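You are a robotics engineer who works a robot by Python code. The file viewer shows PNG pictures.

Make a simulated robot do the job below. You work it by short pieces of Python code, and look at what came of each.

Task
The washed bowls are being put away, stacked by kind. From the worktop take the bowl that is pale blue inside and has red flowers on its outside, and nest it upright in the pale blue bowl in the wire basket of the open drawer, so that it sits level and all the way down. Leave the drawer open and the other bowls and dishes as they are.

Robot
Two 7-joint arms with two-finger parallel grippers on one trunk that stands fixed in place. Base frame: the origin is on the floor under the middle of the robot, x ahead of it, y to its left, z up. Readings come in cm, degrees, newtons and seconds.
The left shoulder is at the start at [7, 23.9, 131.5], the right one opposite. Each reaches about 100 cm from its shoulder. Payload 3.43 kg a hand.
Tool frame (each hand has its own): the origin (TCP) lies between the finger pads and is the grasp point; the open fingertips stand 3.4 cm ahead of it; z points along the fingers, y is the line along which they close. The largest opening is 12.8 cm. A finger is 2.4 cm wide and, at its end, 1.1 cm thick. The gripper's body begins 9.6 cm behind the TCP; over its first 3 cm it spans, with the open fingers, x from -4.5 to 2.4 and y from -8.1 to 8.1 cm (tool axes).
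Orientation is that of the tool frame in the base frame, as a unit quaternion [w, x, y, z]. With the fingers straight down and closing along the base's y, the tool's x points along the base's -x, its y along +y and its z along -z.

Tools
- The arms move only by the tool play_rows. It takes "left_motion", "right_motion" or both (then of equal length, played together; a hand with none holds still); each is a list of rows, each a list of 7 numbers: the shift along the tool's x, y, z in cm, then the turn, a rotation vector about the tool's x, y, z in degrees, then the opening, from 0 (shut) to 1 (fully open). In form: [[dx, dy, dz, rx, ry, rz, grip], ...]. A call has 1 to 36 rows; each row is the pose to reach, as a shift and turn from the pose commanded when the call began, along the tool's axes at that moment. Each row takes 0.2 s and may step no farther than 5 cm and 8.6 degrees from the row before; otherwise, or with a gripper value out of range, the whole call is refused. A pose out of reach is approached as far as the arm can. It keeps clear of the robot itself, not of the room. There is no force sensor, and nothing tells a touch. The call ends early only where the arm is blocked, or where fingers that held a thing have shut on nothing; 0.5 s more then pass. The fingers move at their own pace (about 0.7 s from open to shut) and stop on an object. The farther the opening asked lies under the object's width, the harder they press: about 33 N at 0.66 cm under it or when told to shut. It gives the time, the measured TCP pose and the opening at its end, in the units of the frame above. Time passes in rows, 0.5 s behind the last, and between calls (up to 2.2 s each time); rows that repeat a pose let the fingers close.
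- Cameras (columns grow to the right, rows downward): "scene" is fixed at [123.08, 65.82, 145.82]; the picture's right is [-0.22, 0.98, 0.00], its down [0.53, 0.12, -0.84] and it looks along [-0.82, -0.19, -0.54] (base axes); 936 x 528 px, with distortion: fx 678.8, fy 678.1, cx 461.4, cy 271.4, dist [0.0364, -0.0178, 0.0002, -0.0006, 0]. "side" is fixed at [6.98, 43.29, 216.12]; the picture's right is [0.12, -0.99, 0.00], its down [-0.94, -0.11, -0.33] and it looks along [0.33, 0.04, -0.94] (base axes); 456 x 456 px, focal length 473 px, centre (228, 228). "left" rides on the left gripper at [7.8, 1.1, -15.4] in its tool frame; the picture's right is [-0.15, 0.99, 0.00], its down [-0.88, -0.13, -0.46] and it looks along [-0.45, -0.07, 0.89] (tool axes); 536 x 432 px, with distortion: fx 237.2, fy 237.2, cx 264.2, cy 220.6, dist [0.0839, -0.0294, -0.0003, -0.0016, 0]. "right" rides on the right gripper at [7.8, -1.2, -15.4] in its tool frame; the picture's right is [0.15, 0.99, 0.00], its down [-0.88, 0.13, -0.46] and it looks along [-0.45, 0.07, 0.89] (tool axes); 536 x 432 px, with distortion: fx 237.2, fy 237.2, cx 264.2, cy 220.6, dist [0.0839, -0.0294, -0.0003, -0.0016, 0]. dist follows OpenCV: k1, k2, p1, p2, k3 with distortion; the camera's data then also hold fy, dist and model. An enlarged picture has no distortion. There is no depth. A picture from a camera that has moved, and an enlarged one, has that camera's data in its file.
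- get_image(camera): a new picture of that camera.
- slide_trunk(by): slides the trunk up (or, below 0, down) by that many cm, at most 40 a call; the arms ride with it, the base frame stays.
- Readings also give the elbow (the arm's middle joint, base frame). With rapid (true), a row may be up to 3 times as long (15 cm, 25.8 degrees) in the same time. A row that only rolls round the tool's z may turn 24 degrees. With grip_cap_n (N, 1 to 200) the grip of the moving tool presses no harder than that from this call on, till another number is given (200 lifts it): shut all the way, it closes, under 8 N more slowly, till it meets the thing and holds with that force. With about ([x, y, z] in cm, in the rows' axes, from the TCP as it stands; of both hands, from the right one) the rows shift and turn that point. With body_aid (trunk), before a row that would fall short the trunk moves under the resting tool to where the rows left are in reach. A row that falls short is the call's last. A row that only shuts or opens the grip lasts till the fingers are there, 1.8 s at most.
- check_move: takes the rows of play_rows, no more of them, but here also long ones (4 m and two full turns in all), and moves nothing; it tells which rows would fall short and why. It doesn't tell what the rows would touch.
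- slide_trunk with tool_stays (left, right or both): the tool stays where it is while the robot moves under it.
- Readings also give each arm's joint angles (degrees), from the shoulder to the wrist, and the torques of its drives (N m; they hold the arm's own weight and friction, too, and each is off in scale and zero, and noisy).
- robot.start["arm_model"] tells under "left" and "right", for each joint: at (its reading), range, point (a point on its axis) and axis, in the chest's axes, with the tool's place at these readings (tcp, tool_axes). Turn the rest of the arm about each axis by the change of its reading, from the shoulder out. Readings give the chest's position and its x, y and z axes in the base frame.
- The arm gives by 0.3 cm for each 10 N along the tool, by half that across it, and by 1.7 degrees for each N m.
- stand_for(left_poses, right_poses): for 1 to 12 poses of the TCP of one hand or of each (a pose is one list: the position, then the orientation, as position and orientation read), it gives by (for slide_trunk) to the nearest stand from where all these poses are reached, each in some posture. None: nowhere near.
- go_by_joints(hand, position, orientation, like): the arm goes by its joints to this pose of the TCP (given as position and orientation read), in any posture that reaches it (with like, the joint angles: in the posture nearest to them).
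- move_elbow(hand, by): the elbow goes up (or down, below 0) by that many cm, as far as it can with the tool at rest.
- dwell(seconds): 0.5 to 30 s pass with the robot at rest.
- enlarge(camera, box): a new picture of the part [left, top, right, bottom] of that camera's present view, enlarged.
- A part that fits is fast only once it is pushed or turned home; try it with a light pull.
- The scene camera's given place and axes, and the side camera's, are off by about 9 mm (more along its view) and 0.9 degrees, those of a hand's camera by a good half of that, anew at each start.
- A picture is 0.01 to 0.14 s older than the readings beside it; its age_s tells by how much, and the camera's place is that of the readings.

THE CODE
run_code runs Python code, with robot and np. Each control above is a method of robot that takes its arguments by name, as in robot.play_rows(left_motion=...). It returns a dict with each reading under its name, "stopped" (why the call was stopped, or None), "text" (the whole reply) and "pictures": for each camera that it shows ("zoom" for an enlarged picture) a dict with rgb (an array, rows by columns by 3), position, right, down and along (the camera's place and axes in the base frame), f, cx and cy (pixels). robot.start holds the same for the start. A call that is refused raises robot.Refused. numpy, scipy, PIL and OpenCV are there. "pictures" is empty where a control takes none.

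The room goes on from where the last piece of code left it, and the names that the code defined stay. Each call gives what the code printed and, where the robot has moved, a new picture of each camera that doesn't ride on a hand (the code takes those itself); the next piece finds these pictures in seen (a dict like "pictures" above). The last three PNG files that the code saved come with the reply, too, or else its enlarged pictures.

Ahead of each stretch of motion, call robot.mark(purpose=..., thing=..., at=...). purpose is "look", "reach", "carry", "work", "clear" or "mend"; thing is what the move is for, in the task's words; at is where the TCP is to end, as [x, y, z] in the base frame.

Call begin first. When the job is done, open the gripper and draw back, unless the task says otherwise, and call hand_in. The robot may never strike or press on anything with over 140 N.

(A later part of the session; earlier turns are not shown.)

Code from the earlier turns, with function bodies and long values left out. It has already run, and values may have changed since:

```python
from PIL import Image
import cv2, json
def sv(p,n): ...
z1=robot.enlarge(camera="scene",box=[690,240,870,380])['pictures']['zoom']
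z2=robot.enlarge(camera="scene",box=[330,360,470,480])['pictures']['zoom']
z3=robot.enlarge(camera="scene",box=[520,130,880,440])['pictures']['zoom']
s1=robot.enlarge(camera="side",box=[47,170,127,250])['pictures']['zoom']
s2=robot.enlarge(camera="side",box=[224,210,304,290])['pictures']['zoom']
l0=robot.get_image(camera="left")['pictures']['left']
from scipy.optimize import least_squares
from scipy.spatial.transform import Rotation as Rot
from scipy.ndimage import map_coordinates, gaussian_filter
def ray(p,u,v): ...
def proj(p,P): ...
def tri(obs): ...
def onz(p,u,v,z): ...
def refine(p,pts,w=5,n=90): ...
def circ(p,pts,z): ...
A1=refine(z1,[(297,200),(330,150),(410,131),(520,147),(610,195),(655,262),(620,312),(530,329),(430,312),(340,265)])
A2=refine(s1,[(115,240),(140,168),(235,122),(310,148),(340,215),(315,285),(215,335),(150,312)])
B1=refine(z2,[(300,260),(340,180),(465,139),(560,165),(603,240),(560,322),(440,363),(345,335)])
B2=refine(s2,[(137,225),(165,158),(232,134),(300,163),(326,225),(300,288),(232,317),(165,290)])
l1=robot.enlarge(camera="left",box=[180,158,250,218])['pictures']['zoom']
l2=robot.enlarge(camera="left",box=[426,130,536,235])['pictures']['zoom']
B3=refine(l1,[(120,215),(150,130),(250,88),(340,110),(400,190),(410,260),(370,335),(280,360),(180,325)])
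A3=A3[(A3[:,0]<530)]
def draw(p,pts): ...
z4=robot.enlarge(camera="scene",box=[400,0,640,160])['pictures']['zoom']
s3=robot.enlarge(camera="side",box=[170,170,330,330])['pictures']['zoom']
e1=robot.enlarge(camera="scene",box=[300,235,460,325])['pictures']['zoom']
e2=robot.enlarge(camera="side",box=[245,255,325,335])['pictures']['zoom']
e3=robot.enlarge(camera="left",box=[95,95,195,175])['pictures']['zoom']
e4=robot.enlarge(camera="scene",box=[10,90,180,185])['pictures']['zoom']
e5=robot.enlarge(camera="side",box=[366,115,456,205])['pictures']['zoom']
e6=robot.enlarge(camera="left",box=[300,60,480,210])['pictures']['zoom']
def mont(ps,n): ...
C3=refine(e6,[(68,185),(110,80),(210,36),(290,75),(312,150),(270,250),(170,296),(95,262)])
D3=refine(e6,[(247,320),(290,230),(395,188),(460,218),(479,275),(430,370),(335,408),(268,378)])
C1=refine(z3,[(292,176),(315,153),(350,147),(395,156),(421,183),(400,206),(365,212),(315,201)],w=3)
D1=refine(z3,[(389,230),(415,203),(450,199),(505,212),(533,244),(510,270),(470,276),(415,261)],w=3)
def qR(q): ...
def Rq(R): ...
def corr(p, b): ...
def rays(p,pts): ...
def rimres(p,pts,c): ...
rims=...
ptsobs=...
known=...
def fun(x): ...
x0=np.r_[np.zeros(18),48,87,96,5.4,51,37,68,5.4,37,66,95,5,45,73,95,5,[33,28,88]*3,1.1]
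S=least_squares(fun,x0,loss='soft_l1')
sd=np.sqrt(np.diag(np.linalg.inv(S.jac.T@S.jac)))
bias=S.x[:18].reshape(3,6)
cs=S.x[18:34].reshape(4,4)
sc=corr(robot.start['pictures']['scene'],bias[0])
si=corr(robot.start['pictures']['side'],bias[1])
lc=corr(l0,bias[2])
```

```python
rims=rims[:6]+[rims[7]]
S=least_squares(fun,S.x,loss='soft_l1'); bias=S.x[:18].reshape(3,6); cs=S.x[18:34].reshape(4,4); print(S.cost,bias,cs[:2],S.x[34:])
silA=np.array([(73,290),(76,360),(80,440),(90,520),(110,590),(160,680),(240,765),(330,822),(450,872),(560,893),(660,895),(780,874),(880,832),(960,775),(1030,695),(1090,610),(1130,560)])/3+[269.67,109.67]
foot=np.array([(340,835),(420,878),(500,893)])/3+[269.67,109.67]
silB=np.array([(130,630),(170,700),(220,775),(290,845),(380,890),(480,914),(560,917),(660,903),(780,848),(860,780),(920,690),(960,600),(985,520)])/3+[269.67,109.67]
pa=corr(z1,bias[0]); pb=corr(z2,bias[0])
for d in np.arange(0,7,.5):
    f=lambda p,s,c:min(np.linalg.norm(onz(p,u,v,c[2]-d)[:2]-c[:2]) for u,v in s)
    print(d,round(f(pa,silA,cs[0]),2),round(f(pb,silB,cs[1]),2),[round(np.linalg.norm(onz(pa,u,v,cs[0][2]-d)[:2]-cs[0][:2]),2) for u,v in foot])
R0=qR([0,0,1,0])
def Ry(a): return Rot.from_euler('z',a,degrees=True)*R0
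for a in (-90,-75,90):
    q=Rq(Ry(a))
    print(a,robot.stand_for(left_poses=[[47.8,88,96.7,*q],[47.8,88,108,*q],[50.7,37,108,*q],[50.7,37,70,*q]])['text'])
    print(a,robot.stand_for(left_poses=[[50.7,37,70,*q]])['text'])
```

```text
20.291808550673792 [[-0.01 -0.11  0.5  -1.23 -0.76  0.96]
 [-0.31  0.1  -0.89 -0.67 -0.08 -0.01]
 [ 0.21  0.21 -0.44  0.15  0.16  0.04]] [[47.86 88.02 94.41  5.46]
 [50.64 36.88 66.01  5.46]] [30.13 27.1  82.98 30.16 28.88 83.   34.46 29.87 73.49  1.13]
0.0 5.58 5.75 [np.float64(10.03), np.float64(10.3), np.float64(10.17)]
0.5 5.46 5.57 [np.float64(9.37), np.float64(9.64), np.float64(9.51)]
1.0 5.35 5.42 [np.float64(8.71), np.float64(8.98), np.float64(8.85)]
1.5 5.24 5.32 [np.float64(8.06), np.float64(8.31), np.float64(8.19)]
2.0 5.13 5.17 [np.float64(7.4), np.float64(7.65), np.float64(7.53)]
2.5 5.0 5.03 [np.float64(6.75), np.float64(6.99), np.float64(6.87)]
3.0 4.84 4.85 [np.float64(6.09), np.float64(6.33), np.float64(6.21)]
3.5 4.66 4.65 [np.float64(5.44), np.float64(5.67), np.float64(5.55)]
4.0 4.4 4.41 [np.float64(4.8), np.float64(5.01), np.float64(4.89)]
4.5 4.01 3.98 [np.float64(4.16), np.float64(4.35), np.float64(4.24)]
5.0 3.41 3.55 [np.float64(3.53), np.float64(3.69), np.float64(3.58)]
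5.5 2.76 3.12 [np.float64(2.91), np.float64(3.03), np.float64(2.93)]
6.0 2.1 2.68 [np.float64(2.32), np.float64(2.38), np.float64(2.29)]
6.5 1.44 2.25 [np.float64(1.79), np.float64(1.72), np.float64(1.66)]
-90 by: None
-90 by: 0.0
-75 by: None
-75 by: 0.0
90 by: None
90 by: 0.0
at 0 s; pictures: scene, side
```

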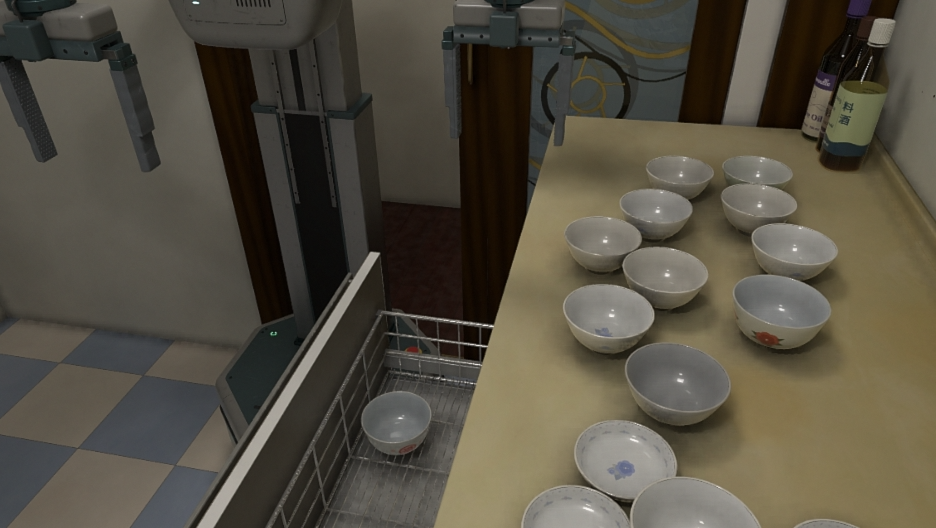

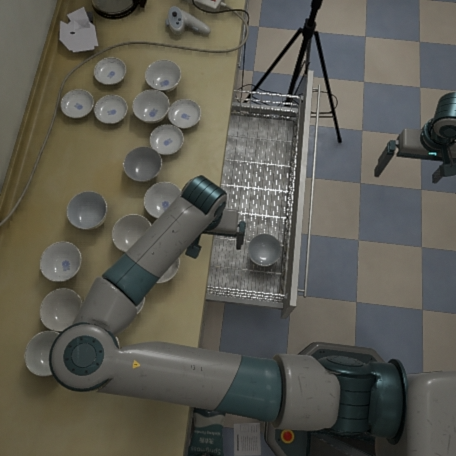

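```python
from scipy.interpolate import CubicSpline, PchipInterpolator
def RT(a,t=10): return Ry(a)*Rot.from_euler('y',-t,degrees=True)
print(RT(20).as_matrix())
cmdP=np.array(robot.start['left_position'],float); cmdR=qR(robot.start['left_orientation'])
def rows_of(poses):
    return [[*map(float,cmdR.inv().apply(np.array(P)-cmdP)),*map(float,(cmdR.inv()*R).as_rotvec(degrees=True)),float(g)] for P,R,g in poses]
DG=2.55
def tcp(G,R): return np.array(G)-DG*R.apply([0,0,1])
cA=cs[0][:3].copy(); cB=cs[1][:3].copy()
for a,t in [(20,10),(0,12),(30,8)]:
    Ra=RT(a,t);Rb=RT(-60,t)
    ps=[(tcp(cA+[0,0,6],Ra),Ra,1),(tcp(cA,Ra),Ra,1),(tcp(cA+[0,0,10],Ra),Ra,1),(tcp([cB[0],cB[1],102],Rb),Rb,1),(tcp(cB+[0,0,1.5],Rb),Rb,1)]
    print(a,t,robot.check_move(left_motion=rows_of(ps))['text'])
p=corr(s3,bias[1])
for z in (128,131): print([onz(p,u,v,z) for u,v in [(43,240),(78,253),(90,220)]])
f1=robot.enlarge(camera="left",box=[140,165,230,238])['pictures']['zoom']
f2=robot.enlarge(camera="left",box=[300,150,390,223])['pictures']['zoom']
for f in (f1,f2): f['rgb']=np.clip(f['rgb']*2.0,0,255).astype(np.uint8)
mont([f1,f2],'m1.png')
for f,s in ((f1,-1),(f2,1)): print(proj(corr(f,bias[2]),[cmdP+cmdR.apply([x,s*6.4,3.4]) for x in (1.13,-1.13)]))
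```

```text
[[-0.93 -0.34  0.16]
 [-0.34  0.94  0.06]
 [-0.17  0.   -0.98]]
20 10 every row is in reach
0 12 every row is in reach
30 8 every row is in reach
[array([ 29.67,  54.86, 128.  ]), array([ 29.05,  52.36, 128.  ]), array([ 31.46,  51.87, 128.  ])]
[array([ 28.89,  54.48, 131.  ]), array([ 28.29,  52.06, 131.  ]), array([ 30.62,  51.59, 131.  ])]
m1.png 0
m1.png 536
[[258.83 197.56]
 [302.69 334.04]]
[[204.04 160.08]
 [206.5  308.34]]
at 0 s; pictures: scene, side, m1.png
```

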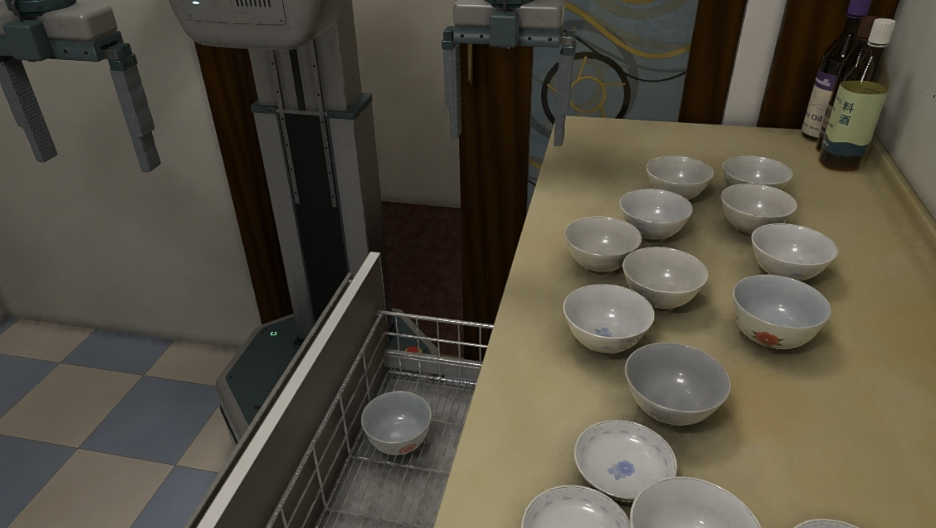

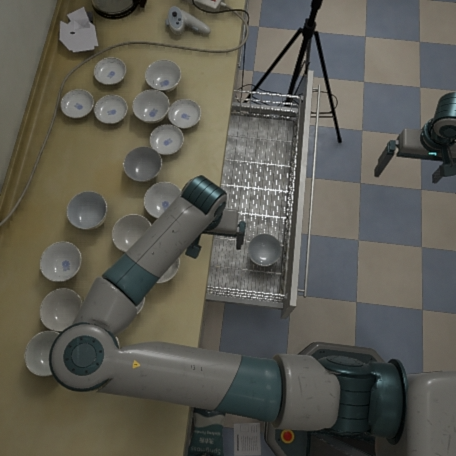

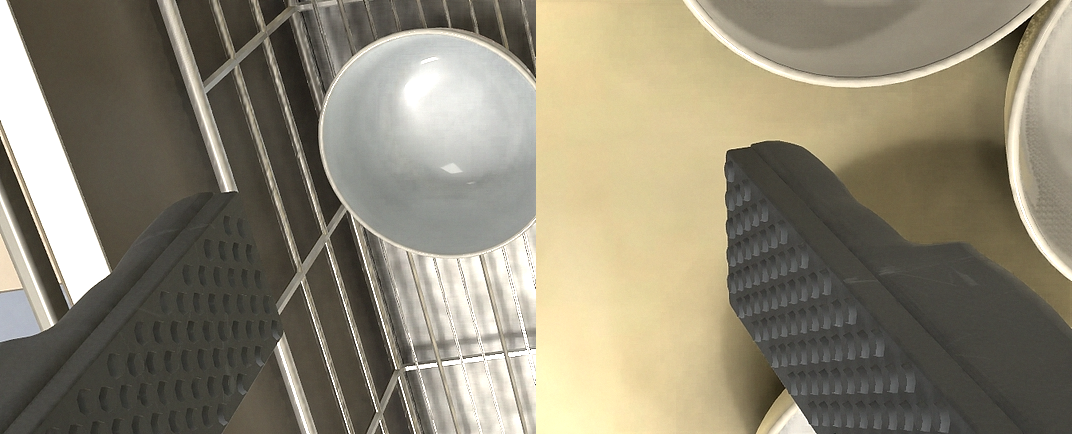

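```python
from scipy.spatial.transform import Slerp
known+= [(2,f1,238,192,(38.29,45.57,109.14),-1),(2,f1,282,332,(38.29,45.57,109.14),1),(2,f2,190,150,(38.29,58.37,109.14),-1),(2,f2,194,300,(38.29,58.37,109.14),1)]
S=least_squares(fun,S.x,loss='soft_l1'); bias=S.x[:18].reshape(3,6); cs=S.x[18:34].reshape(4,4); print(S.cost,bias,cs[:2],S.x[34:])
cA=cs[0][:3].copy(); cB=cs[1][:3].copy()
def ss(s): s=np.clip(s,0,1); return s*s*(3-2*s)
def bez(Ps,s):
    Ps=[np.array(p,float) for p in Ps]
    while len(Ps)>1: Ps=[a+(b-a)*s for a,b in zip(Ps,Ps[1:])]
    return Ps[0]
def play(poses,**kw):
    global cmdP,cmdR,last
    last=robot.play_rows(left_motion=rows_of(poses),**kw)
    cmdP,cmdR=np.array(poses[-1][0]),poses[-1][1]
    print('stopped',last['stopped'],'cmd',cmdP,np.array(Rq(cmdR)))
    print('\n'.join(l for l in last['text'].split('\n') if not l.startswith('right')))
    return last
Ra=RT(20,10); P1=tcp(cA+[0,0,5],Ra)
sl=Slerp([0,1],Rot.concatenate([cmdR,Ra])); n=14
ps=[(bez([cmdP,[P1[0]-1,P1[1]-4,111],P1],ss(i/n)),sl(ss(i/n)),1) for i in range(1,n+1)]
print(max(np.linalg.norm(a[0]-b[0]) for a,b in zip(ps,ps[1:])))
if max(np.linalg.norm(a[0]-b[0]) for a,b in zip(ps,ps[1:]))>4.9:
    n=16; ps=[(bez([cmdP,[P1[0]-1,P1[1]-4,111],P1],ss(i/n)),sl(ss(i/n)),1) for i in range(1,n+1)]
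c=robot.check_move(left_motion=rows_of(ps))['text']; print(c)
if 'every row' in c:
    robot.mark(purpose="reach",thing="bowl that is pale blue inside with red flowers",at=[float(v) for v in P1])
    play(ps)
    h1=robot.get_image(camera="left")['pictures']['left']; sv(h1,'h1.png')
    h1z=robot.enlarge(camera="left",box=[165,105,355,258])['pictures']['zoom']; sv(h1z,'h1z.png')
    g1=robot.enlarge(camera="scene",box=[690,220,870,360])['pictures']['zoom']; sv(g1,'g1.png')
```

```text
22.798244525874424 [[-0.19 -0.06  0.3  -1.28 -0.62  1.07]
 [-0.48  0.24 -0.88 -0.55 -0.03  0.11]
 [ 0.51  0.27 -0.34  0.07 -0.02  0.13]] [[48.11 88.15 94.34  5.46]
 [50.82 36.96 65.98  5.47]] [30.24 27.24 82.92 30.28 29.02 82.94 34.6  30.   73.44  1.14]
4.89477283255955
every row is in reach
stopped None cmd [ 47.69  88.   101.85] [ 0.09 -0.17  0.98  0.02]
t: 4.1
left_position: [47.71, 88.0, 102.06]
left_orientation: [0.086, -0.173, 0.981, 0.018]
left_opening: 12.8
left_joint angles: [36.1, 73.5, -15.8, 50.0, 68.2, -87.1, -14.1]
left_joint torques: [15.28, 20.68, 5.89, 2.19, 0.12, 0.2, -0.17]
left_elbow: [17.01, 64.52, 122.55]
left joints allow a turn about the tool's z of: [150.0, -190.0]
trunk travel left (down, up): [-79.5, 14.5]
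chest position: [0.38, 0.44, 131.47]
chest axes: [[1.0, 0.0, -0.0036], [0.0, 1.0, -0.0028], [0.0036, 0.0028, 1.0]]
at 4 s; pictures: scene, side, h1.png, h1z.png, g1.png
```

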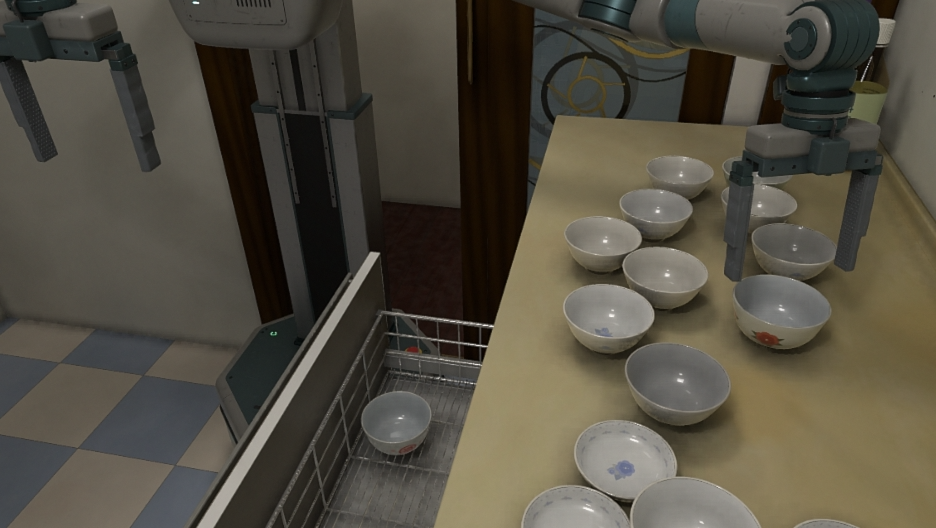

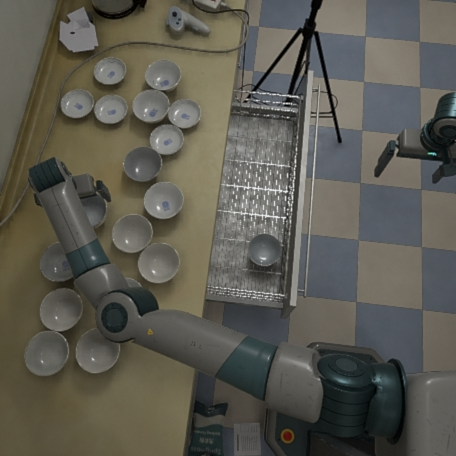

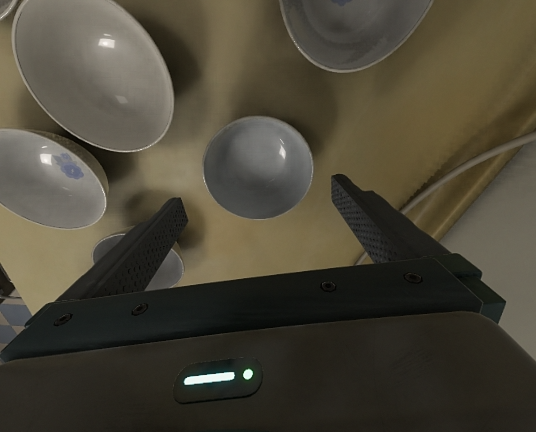

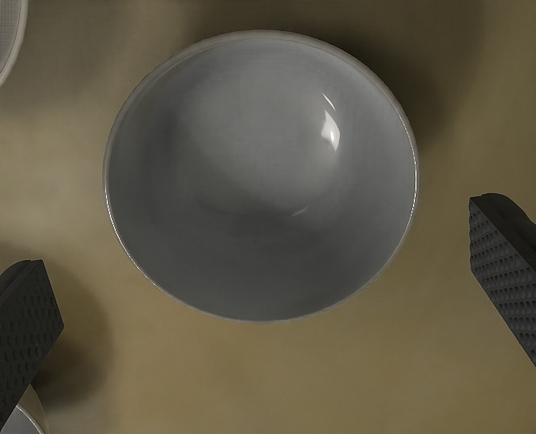

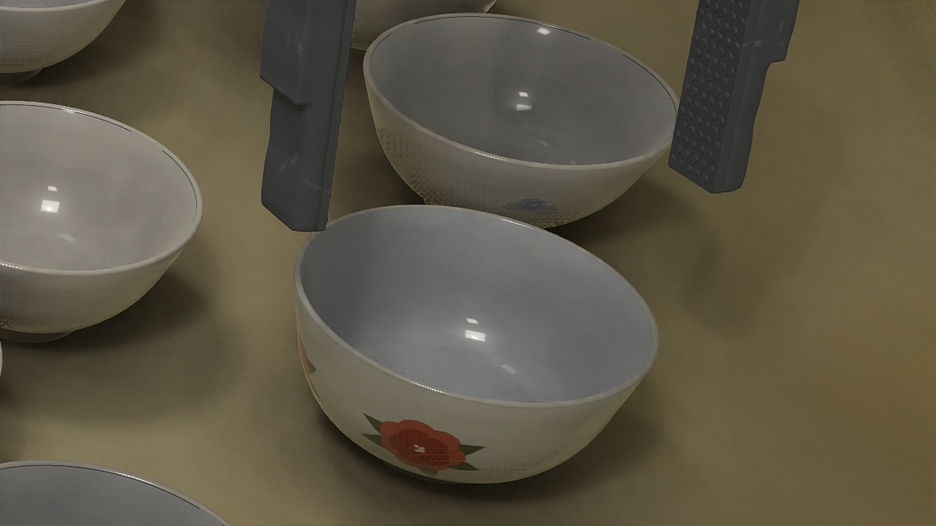

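```python
A4=refine(h1z,[(105,185),(125,108),(180,56),(260,33),(340,52),(398,105),(417,180),(395,252),(335,304),(262,321),(185,304),(128,255)],w=4)
mP=np.array(last['left_position']); mR=qR(last['left_orientation'])
T=lambda v:mP+mR.apply(v)
print(proj(corr(g1,bias[0]),[T([-1.14,-6.4,3.4]),T([-1.14,6.4,3.4]),T([1.14,6.4,3.4])]))
for z in (94,94.3,94.6): print(z,circ(corr(h1z,bias[2]),A4,z))
rims.append((2,h1z,A4,0))
known+=[(0,g1,326,230,T([-1.14,-6.4,3.4]),0),(0,g1,712,193,T([-1.14,6.4,3.4]),0),(0,g1,668,165,T([1.14,6.4,3.4]),0)]
S=least_squares(fun,S.x,loss='soft_l1'); bias=S.x[:18].reshape(3,6); cs=S.x[18:34].reshape(4,4); print(S.cost,bias,cs[:2],S.x[34:],S.fun[-14:])
Image.fromarray(draw(h1z,A4)).resize((1072,868)).save('w.png')
```

```text
[[334.89 227.11]
 [717.62 188.81]
 [673.54 160.84]]
94 (array([48.36, 88.25,  5.6 ]), np.float64(0.031436311370545374))
94.3 (array([48.21, 88.22,  5.52]), np.float64(0.031009801201787358))
94.6 (array([48.06, 88.18,  5.45]), np.float64(0.030583454029741372))
28.124421007702082 [[-0.29 -0.12  0.22 -1.28 -0.53  0.97]
 [-0.2   0.32 -0.98 -0.5  -0.18  0.15]
 [ 0.47  0.27 -0.41  0.04  0.12  0.21]] [[48.11 88.21 94.5   5.47]
 [50.82 37.09 66.05  5.47]] [30.24 27.34 82.96 30.28 29.11 82.99 34.6  30.11 73.5   1.14] [ 0.74 -0.16  1.03 -0.61 -0.55  0.22 -0.59  0.22  1.19  0.14  0.35  0.03  0.36  0.02]
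at 4 s; pictures: w.png
```

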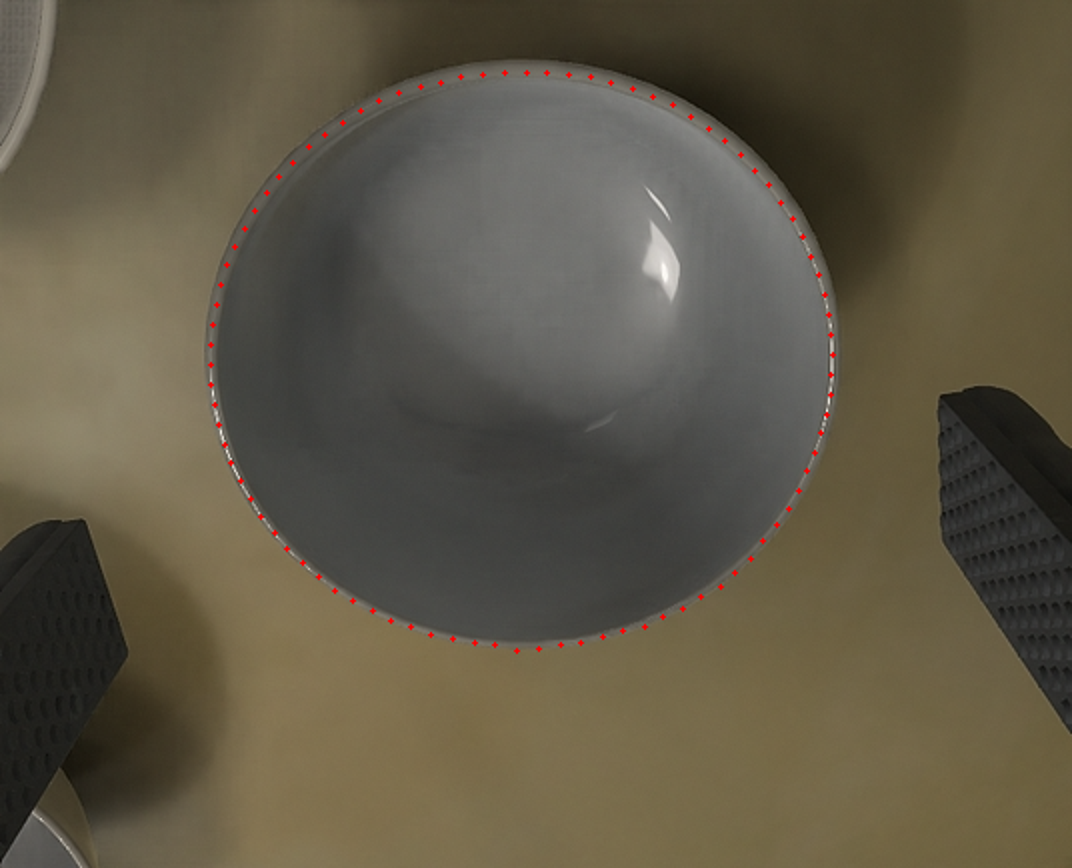

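```python
cA=cs[0][:3].copy(); cB=cs[1][:3].copy()
P2=tcp(cA+[0,0,-0.25],Ra); P0=cmdP.copy(); n=6
robot.mark(purpose="reach",thing="bowl that is pale blue inside with red flowers",at=[float(v) for v in P2])
play([(P0+(P2-P0)*ss(i/n),Ra,1) for i in range(1,n+1)])
h2z=robot.enlarge(camera="left",box=[155,115,365,284])['pictures']['zoom']; sv(h2z,'h1z.png')
g2=robot.enlarge(camera="scene",box=[690,240,870,360])['pictures']['zoom']; sv(g2,'g1.png')
```

```text
stopped None cmd [47.69 88.06 96.76] [ 0.09 -0.17  0.98  0.02]
t: 5.7
left_position: [47.48, 88.05, 96.93]
left_orientation: [0.086, -0.173, 0.981, 0.017]
left_opening: 12.8
left_joint angles: [32.4, 71.1, -15.3, 47.1, 68.4, -82.1, -15.7]
left_joint torques: [14.85, 20.22, 6.87, 1.64, 0.01, 0.3, -0.1]
left_elbow: [17.45, 64.15, 121.05]
left joints allow a turn about the tool's z of: [150.0, -190.0]
trunk travel left (down, up): [-79.5, 14.5]
chest position: [0.4, 0.45, 131.47]
chest axes: [[1.0, 0.0, -0.0037], [0.0, 1.0, -0.0029], [0.0037, 0.0029, 1.0]]
at 6 s; pictures: scene, side, h1z.png, g1.png
```

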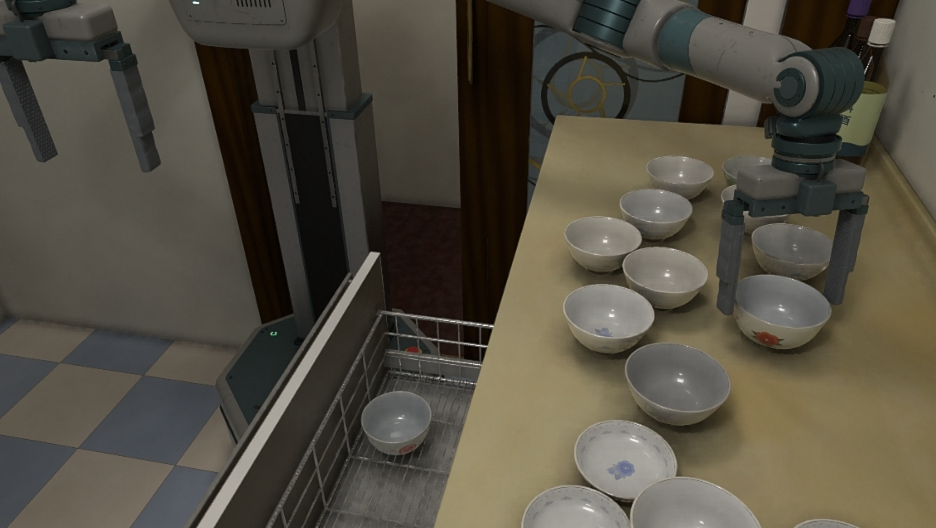

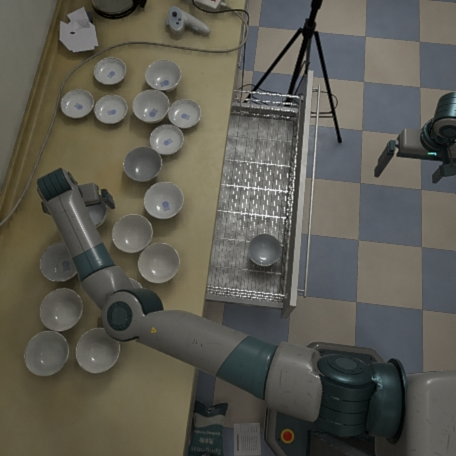

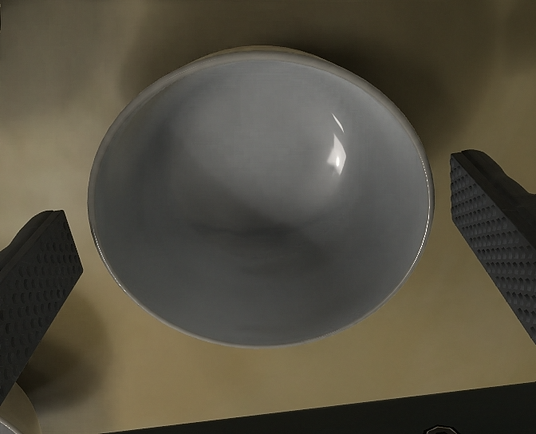

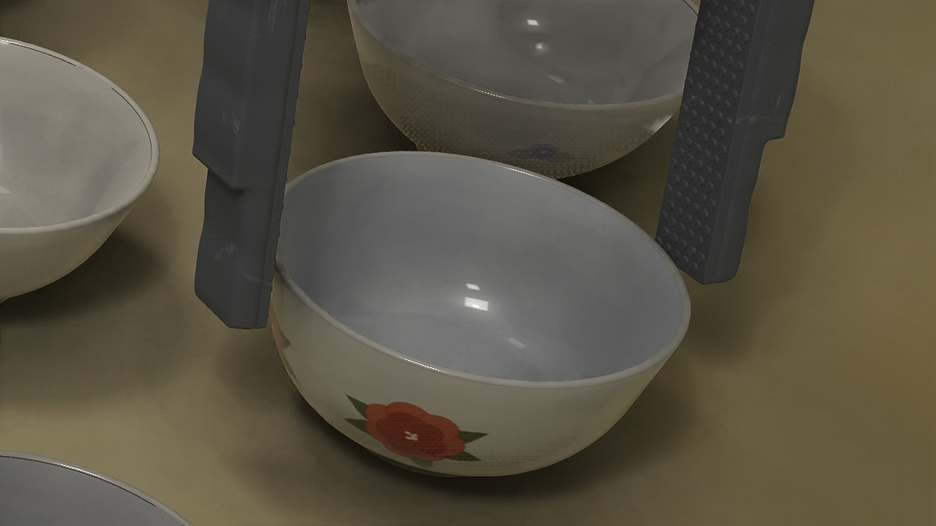

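```python
A5=refine(h2z,[(91,205),(110,140),(170,80),(260,51),(350,75),(410,130),(432,200),(410,272),(345,327),(262,346),(180,328),(115,275)],w=4)
mP=np.array(last['left_position']); mR=qR(last['left_orientation'])
for z in (94.2,94.5,94.8):
    c,_=circ(corr(h2z,bias[2]),A5,z); print(z,c,mR.inv().apply(np.array([c[0],c[1],z])-mP))
robot.mark(purpose="reach",thing="bowl that is pale blue inside with red flowers",at=[float(v) for v in P2])
play([(P2,Ra,0)],grip_cap_n=20)
h3z=robot.enlarge(camera="left",box=[155,115,365,284])['pictures']['zoom']; sv(h3z,'h1z.png')
g3=robot.enlarge(camera="scene",box=[690,240,870,360])['pictures']['zoom']; sv(g3,'g1.png')
```

```text
94.2 [48.2  88.35  5.59] [-0.29  0.02  2.82]
94.5 [48.01 88.31  5.49] [-0.16  0.05  2.5 ]
94.8 [47.82 88.27  5.4 ] [-0.02  0.08  2.17]
stopped None cmd [47.69 88.06 96.76] [ 0.09 -0.17  0.98  0.02]
t: 6.9
left_position: [47.51, 88.05, 96.98]
left_orientation: [0.085, -0.172, 0.981, 0.015]
left_opening: 11.17
left_joint angles: [33.2, 70.8, -15.6, 46.4, 68.1, -82.5, -16.2]
left_joint torques: [13.76, 19.95, 6.68, 1.73, 0.18, 0.41, -0.11]
left_elbow: [17.97, 64.23, 120.86]
left joints allow a turn about the tool's z of: [150.0, -190.0]
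trunk travel left (down, up): [-79.5, 14.5]
chest position: [0.38, 0.41, 131.48]
chest axes: [[1.0, 0.0, -0.0036], [0.0, 1.0, -0.0026], [0.0036, 0.0026, 1.0]]
at 7 s; pictures: scene, side, h1z.png, g1.png
```

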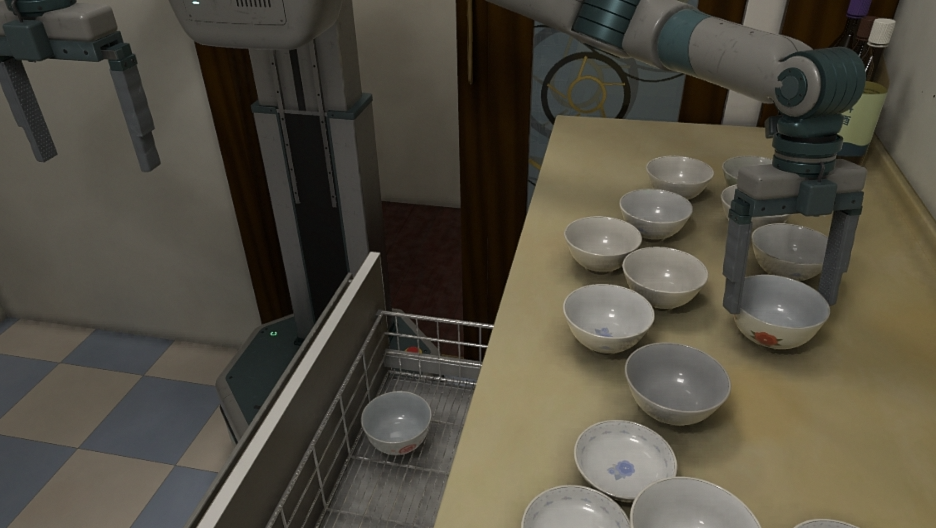

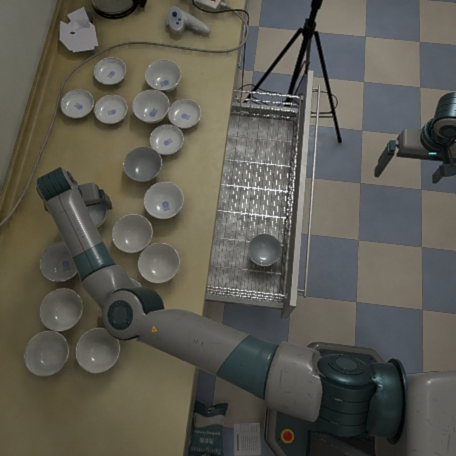

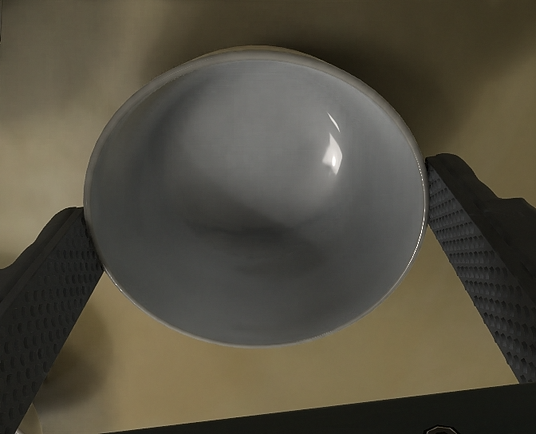

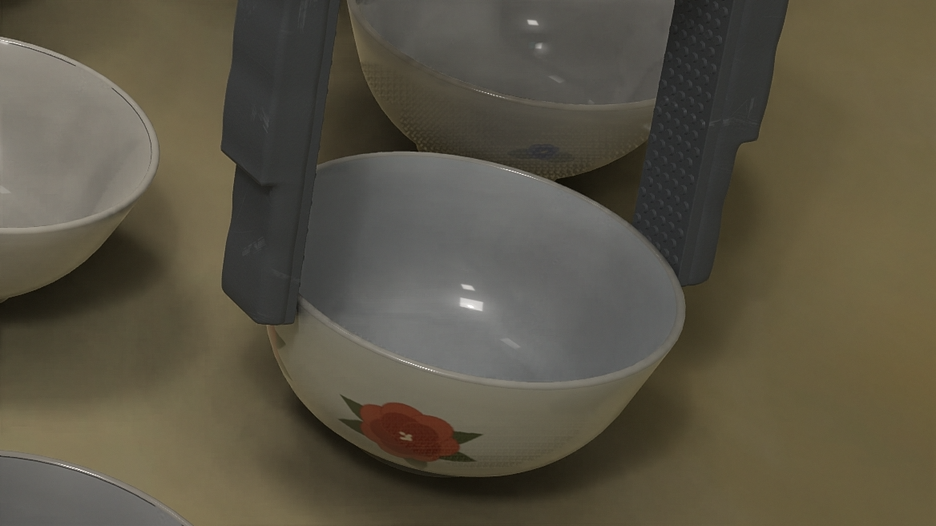

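```python
P3=P2+[0,0,11]; n=7
robot.mark(purpose="carry",thing="bowl that is pale blue inside with red flowers",at=[float(v) for v in P3])
play([(P2+(P3-P2)*ss(i/n),Ra,0) for i in range(1,n+1)])
h4z=robot.enlarge(camera="left",box=[155,115,365,284])['pictures']['zoom']; sv(h4z,'h1z.png')
g4=robot.enlarge(camera="scene",box=[710,170,890,290])['pictures']['zoom']; sv(g4,'g1.png')
```

```text
stopped None cmd [ 47.69  88.06 107.76] [ 0.09 -0.17  0.98  0.02]
t: 8.8
left_position: [47.72, 88.12, 107.95]
left_orientation: [0.084, -0.172, 0.981, 0.015]
left_opening: 11.16
left_joint angles: [45.0, 74.3, -16.7, 50.0, 64.5, -94.5, -14.9]
left_joint torques: [16.25, 18.22, 6.16, 3.25, 0.11, 0.18, -0.14]
left_elbow: [17.74, 65.14, 124.98]
left joints allow a turn about the tool's z of: [150.0, -220.0]
trunk travel left (down, up): [-79.5, 14.5]
chest position: [0.42, 0.47, 131.47]
chest axes: [[1.0, 0.0, -0.0039], [0.0, 1.0, -0.003], [0.0039, 0.003, 1.0]]
at 9 s; pictures: scene, side, h1z.png, g1.png
```

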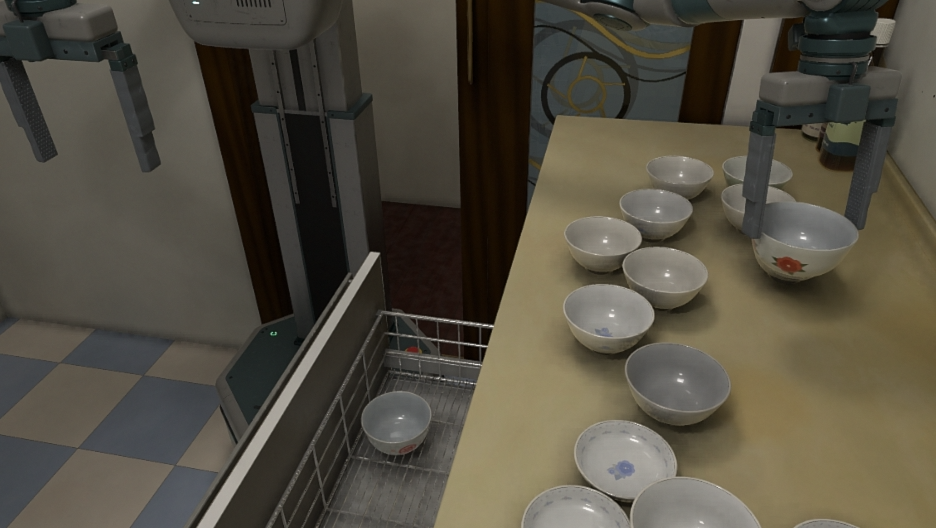

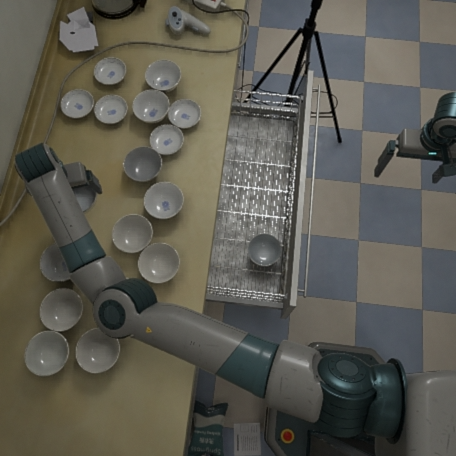

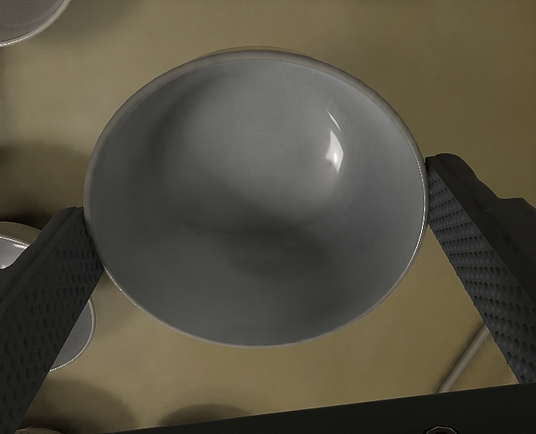

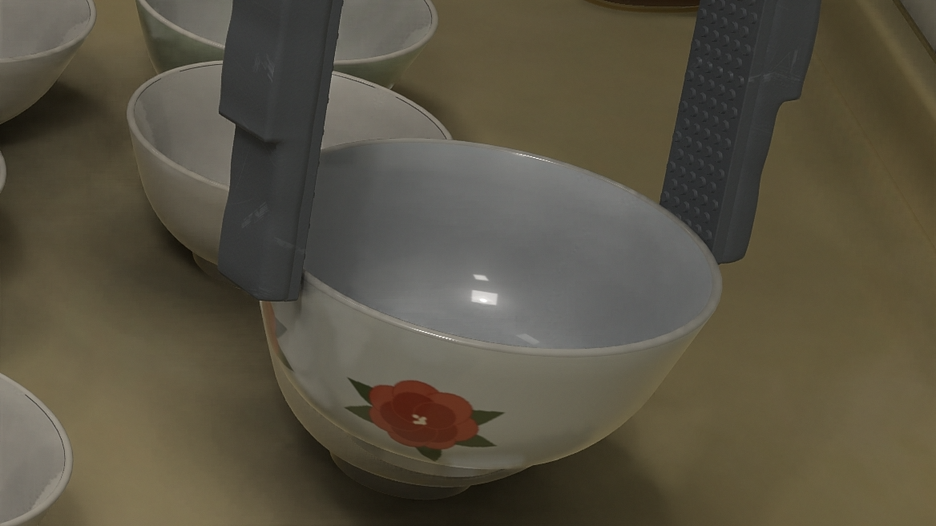

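```python
Gt=np.array([-0.15,0,2.5])
def tcp2(G,R): return np.array(G)-R.apply(Gt)
G0=cmdP+cmdR.apply(Gt); G1=np.array([cB[0],cB[1]+0.5,76.5])
ctrl=[G0,[49.5,62,107.5],[50.8,37,113],[50.8,37.5,100],G1]
s=np.linspace(0,1,500); C=np.array([bez(ctrl,x) for x in s]); L=np.r_[0,np.cumsum(np.linalg.norm(np.diff(C,axis=0),axis=1))]
n=30; ps=[]
for i in range(1,n+1):
    u=ss(i/n); G=np.array([np.interp(u*L[-1],L,C[:,k]) for k in range(3)]); a=20-72*ss(i/n/0.75); R=RT(a,10); ps.append((tcp2(G,R),R,0)); print(i,G,round(a,1))
c=robot.check_move(left_motion=rows_of(ps))['text']; print(c)
ok=all((G[2]>103 or G[1]<53) and (G[2]>98 or G[1]<43.5) for G in C); print(ok)
if 'every row' in c and ok:
    robot.mark(purpose="carry",thing="bowl that is pale blue inside with red flowers",at=[float(v) for v in ps[-1][0]])
    play(ps)
    h5=robot.get_image(camera="left")['pictures']['left']; 
    h5z=robot.enlarge(camera="left",box=[135,80,385,281])['pictures']['zoom']; mont([h5,h5z],'h1z.png')
    g5=robot.enlarge(camera="scene",box=[310,320,480,470])['pictures']['zoom']; sv(g5,'g1.png')
    s5=robot.enlarge(camera="side",box=[215,195,315,295])['pictures']['zoom']; sv(s5,'s1.png')
```

```text
1 [ 48.25  88.02 105.35] 19.6
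2 [ 48.28  87.32 105.41] 18.4
3 [ 48.34  86.19 105.51] 16.5
4 [ 48.41  84.66 105.65] 14.0
5 [ 48.5   82.77 105.83] 10.9
6 [ 48.61  80.56 106.05] 7.4
7 [ 48.73  78.05 106.3 ] 3.4
8 [ 48.87  75.27 106.58] -0.8
9 [ 49.02  72.27 106.87] -5.3
10 [ 49.18  69.06 107.15] -10.0
11 [ 49.35  65.69 107.39] -14.8
12 [ 49.52  62.18 107.57] -19.6
13 [ 49.7   58.56 107.61] -24.3
14 [ 49.89  54.89 107.45] -28.9
15 [ 50.08  51.2  106.98] -33.3
16 [ 50.26  47.62 106.02] -37.4
17 [ 50.44  44.34 104.37] -41.2
18 [ 50.58  41.69 101.93] -44.5
19 [50.67 39.87 98.93] -47.3
20 [50.74 38.78 95.72] -49.5
21 [50.77 38.17 92.56] -51.1
22 [50.79 37.84 89.56] -51.9
23 [50.8  37.68 86.77] -52.0
24 [50.81 37.61 84.25] -52.0
25 [50.82 37.58 82.02] -52.0
26 [50.82 37.58 80.12] -52.0
27 [50.82 37.58 78.59] -52.0
28 [50.82 37.59 77.45] -52.0
29 [50.82 37.59 76.74] -52.0
30 [50.82 37.59 76.5 ] -52.0
every row is in reach
True
stopped None cmd [50.46 38.05 78.94] [ 0.08  0.44  0.9  -0.04]
t: 15.8
left_position: [50.3, 38.18, 79.06]
left_orientation: [0.078, 0.434, 0.897, -0.039]
left_opening: 11.16
left_joint angles: [19.1, 54.1, -38.4, 104.3, 56.7, -76.1, -18.6]
left_joint torques: [17.69, 11.42, 7.09, 3.23, 0.09, 0.3, -0.18]
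left_elbow: [18.12, 57.79, 106.84]
left joints allow a turn about the tool's z of: [160.0, -260.0]
trunk travel left (down, up): [-79.5, 14.5]
chest position: [0.44, 0.2, 131.48]
chest axes: [[1.0, 0.0, -0.0039], [0.0, 1.0, -0.0019], [0.0039, 0.0019, 1.0]]
h1z.png 0
h1z.png 536
at 16 s; pictures: scene, side, h1z.png, g1.png, s1.png
```

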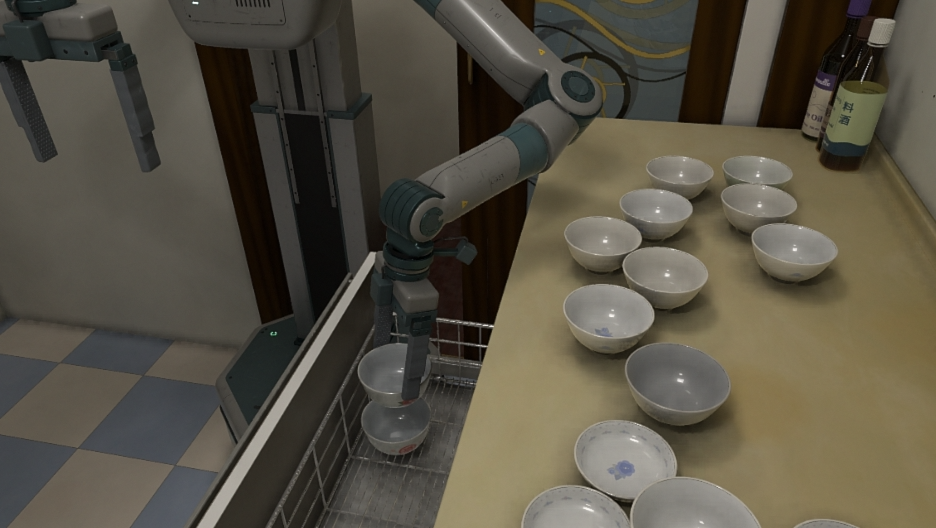

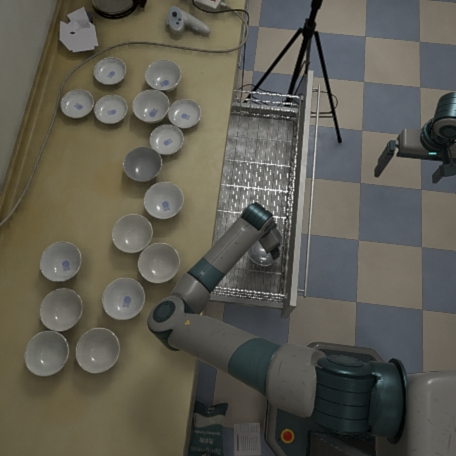

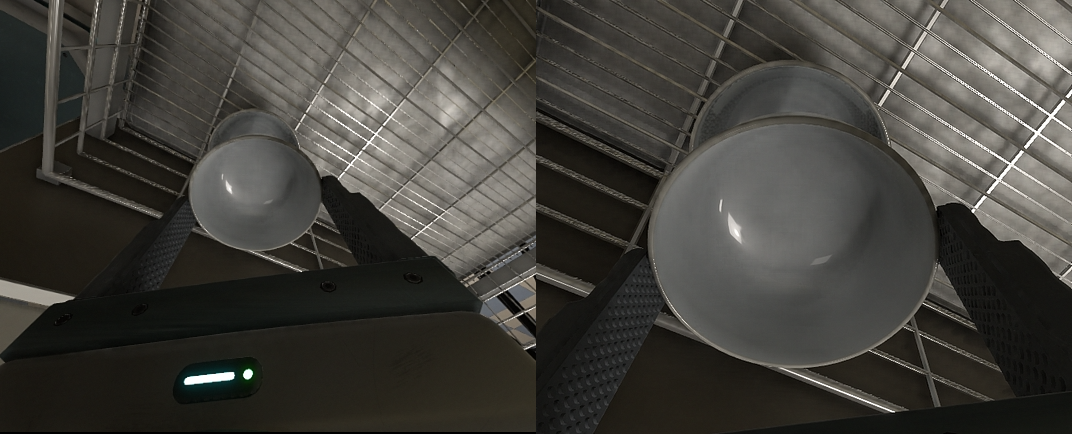

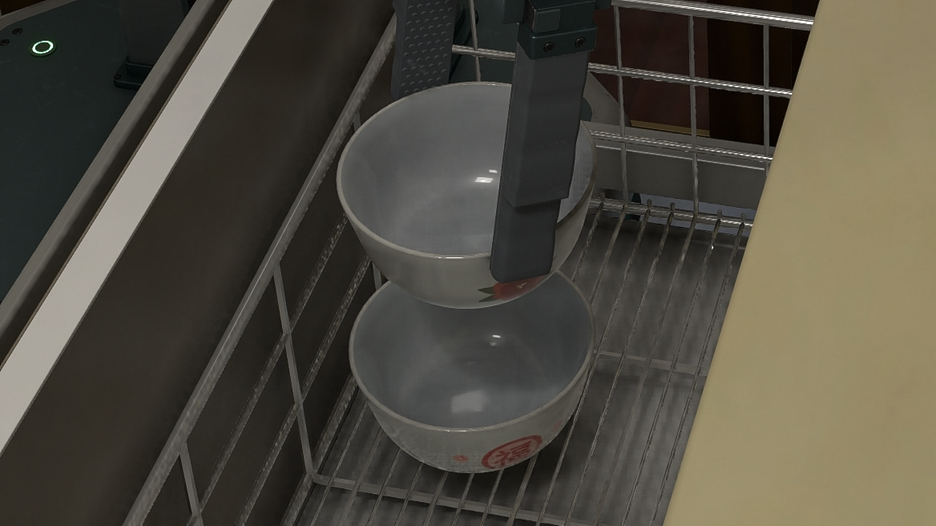

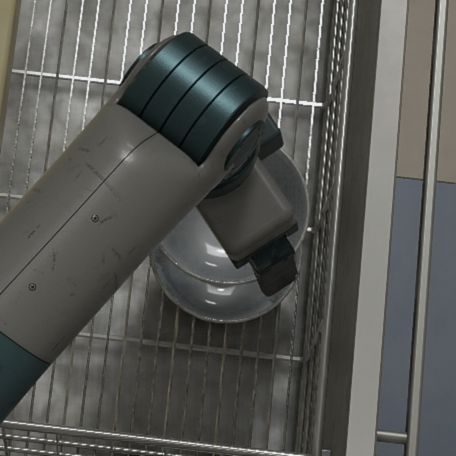

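```python
mP=np.array(last['left_position']); mR=qR(last['left_orientation'])
Gm=mP+mR.apply(Gt); print('held by FK',Gm)
def cpts(c,r=5.47,n=40,nrm=(0,0)):
    t=np.linspace(0,2*np.pi,n,endpoint=False); return np.array(c[:3])+Rot.from_rotvec(np.radians([*nrm,0])).apply(np.c_[r*np.cos(t),r*np.sin(t),0*t])
h6=robot.enlarge(camera="left",box=[195,85,315,182])['pictures']['zoom']
ph=corr(h6,bias[2]); pg=corr(g5,bias[0])
def snap(p,P,w=5):
    g=gaussian_filter(p['rgb'].astype(float).mean(2),0.8); q=proj(p,P); tt=np.roll(q,-1,0)-np.roll(q,1,0); N=np.c_[tt[:,1],-tt[:,0]]; N/=np.linalg.norm(N,axis=1)[:,None]; out=[]
    for a,nn in zip(q,N):
        s=np.arange(-w,w+.01,.25); Q=a+s[:,None]*nn; f=lambda o:map_coordinates(g,[Q[:,1]+o*nn[1],Q[:,0]+o*nn[0]],order=1)
        out.append(Q[np.argmax(f(0)-np.maximum(f(3),f(-3)))])
    return np.array(out)
H=snap(pg,cpts(Gm,n=90),6); H=H[H[:,0]<488]
def fit3(obs,c0,r=5.47):
    def f(x):
        nr=Rot.from_rotvec(np.radians([x[3],x[4],0])).apply([0,0,1]); o=[]
        for p,pts in obs:
            d=rays(p,pts); Q=p['position']+d*(((x[:3]-p['position'])@nr)/(d@nr))[:,None]; o.append(np.linalg.norm(Q-x[:3],axis=1)-r)
        return np.concatenate(o)
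    s=least_squares(f,[*c0,0,0],loss='soft_l1',f_scale=.03); return s.x,np.std(s.fun)
print('held, scene',circ(pg,H,Gm[2]))
print('B tilt',fit3([(corr(z2,bias[0]),B1),(corr(s2,bias[1]),B2),(corr(l1,bias[2]),B3)],cB))
p5=corr(h5z,bias[2]); H2=snap(p5,cpts(Gm,n=90),4)
print('held tilt',fit3([(pg,H),(p5,H2)],Gm))
a=dict(h6);a['rgb']=draw(h6,proj(ph,cpts(cB))); b=dict(g5); b['rgb']=draw(g5,np.r_[proj(pg,cpts(Gm)),proj(pg,cpts(cB))]); mont([a,b],'w.png')
```

```text
held by FK [50.66 37.72 76.62]
held, scene (array([50.91, 37.72,  5.47]), np.float64(0.13697554259421743))
B tilt (array([50.82, 37.09, 66.05,  0.3 ,  0.  ]), np.float64(0.030942970243368714))
held tilt (array([50.72, 37.66, 76.5 , -0.15,  1.12]), np.float64(0.11679461797312543))
w.png 0
w.png 536
at 16 s; pictures: w.png
```

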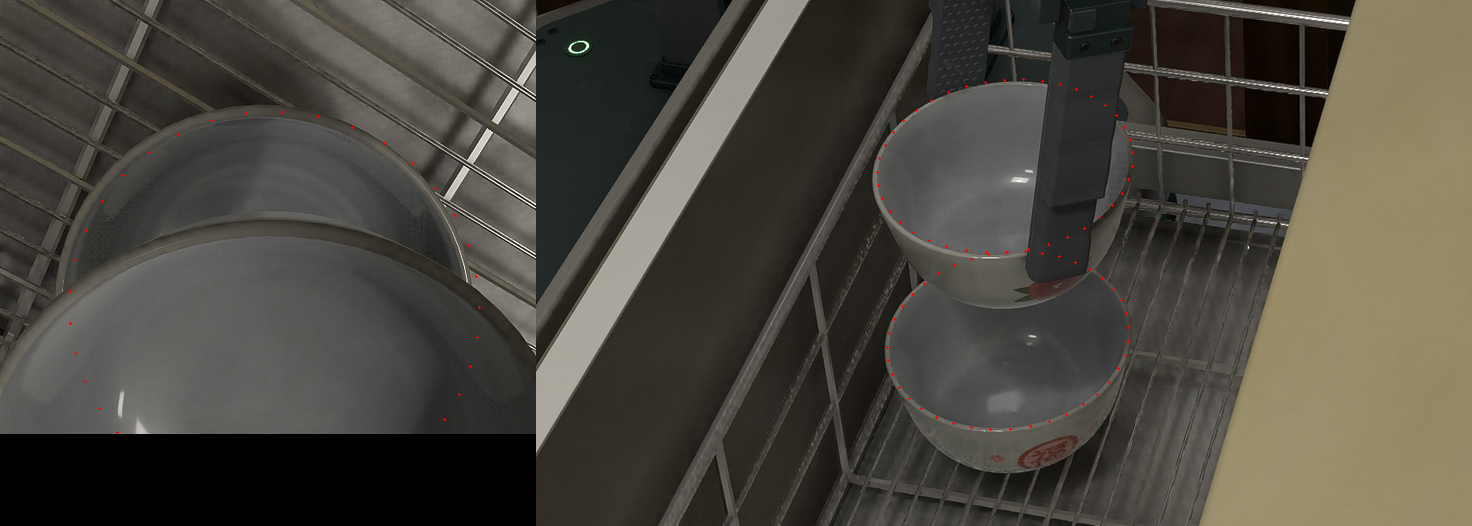

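```python
Rb=cmdR; G2=cB+[-0.02,-0.18,1.6]; n=13; ps=[]
for i in range(1,n+1):
    u=1-(1-ss(i/n))**1.5; G=G1+(G2-G1)*np.array([ss(u/0.8),ss(u/0.8),u]); ps.append((tcp2(G,Rb),Rb,0))
robot.mark(purpose="carry",thing="bowl that is pale blue inside with red flowers",at=[float(v) for v in ps[-1][0]])
play(ps)
mP=np.array(last['left_position']); mR=qR(last['left_orientation']); Gm=mP+mR.apply(Gt); print('held by FK',Gm,Gm-cB)
h7=robot.enlarge(camera="left",box=[155,115,365,284])['pictures']['zoom']; mont([h4z,h7],'h1z.png')
g7=robot.enlarge(camera="scene",box=[330,360,470,480])['pictures']['zoom']; mont([z2,g7],'g1.png')
```

```text
stopped None cmd [50.44 37.37 70.09] [ 0.08  0.44  0.9  -0.04]
t: 18.5
left_position: [50.47, 37.44, 70.29]
left_orientation: [0.078, 0.434, 0.897, -0.039]
left_opening: 11.16
left_joint angles: [17.0, 47.9, -41.4, 93.0, 51.9, -68.1, -23.4]
left_joint torques: [17.05, 10.65, 6.9, 3.4, 0.11, 0.34, -0.08]
left_elbow: [18.14, 54.29, 102.9]
left joints allow a turn about the tool's z of: [160.0, -260.0]
trunk travel left (down, up): [-79.5, 14.5]
chest position: [0.44, 0.18, 131.48]
chest axes: [[1.0, 0.0, -0.0039], [0.0, 1.0, -0.0018], [0.0039, 0.0018, 1.0]]
held by FK [50.83 36.98 67.85] [ 0.01 -0.11  1.8 ]
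h1z.png 0
h1z.png 536
g1.png 0
g1.png 936
at 18 s; pictures: scene, side, h1z.png, g1.png
```

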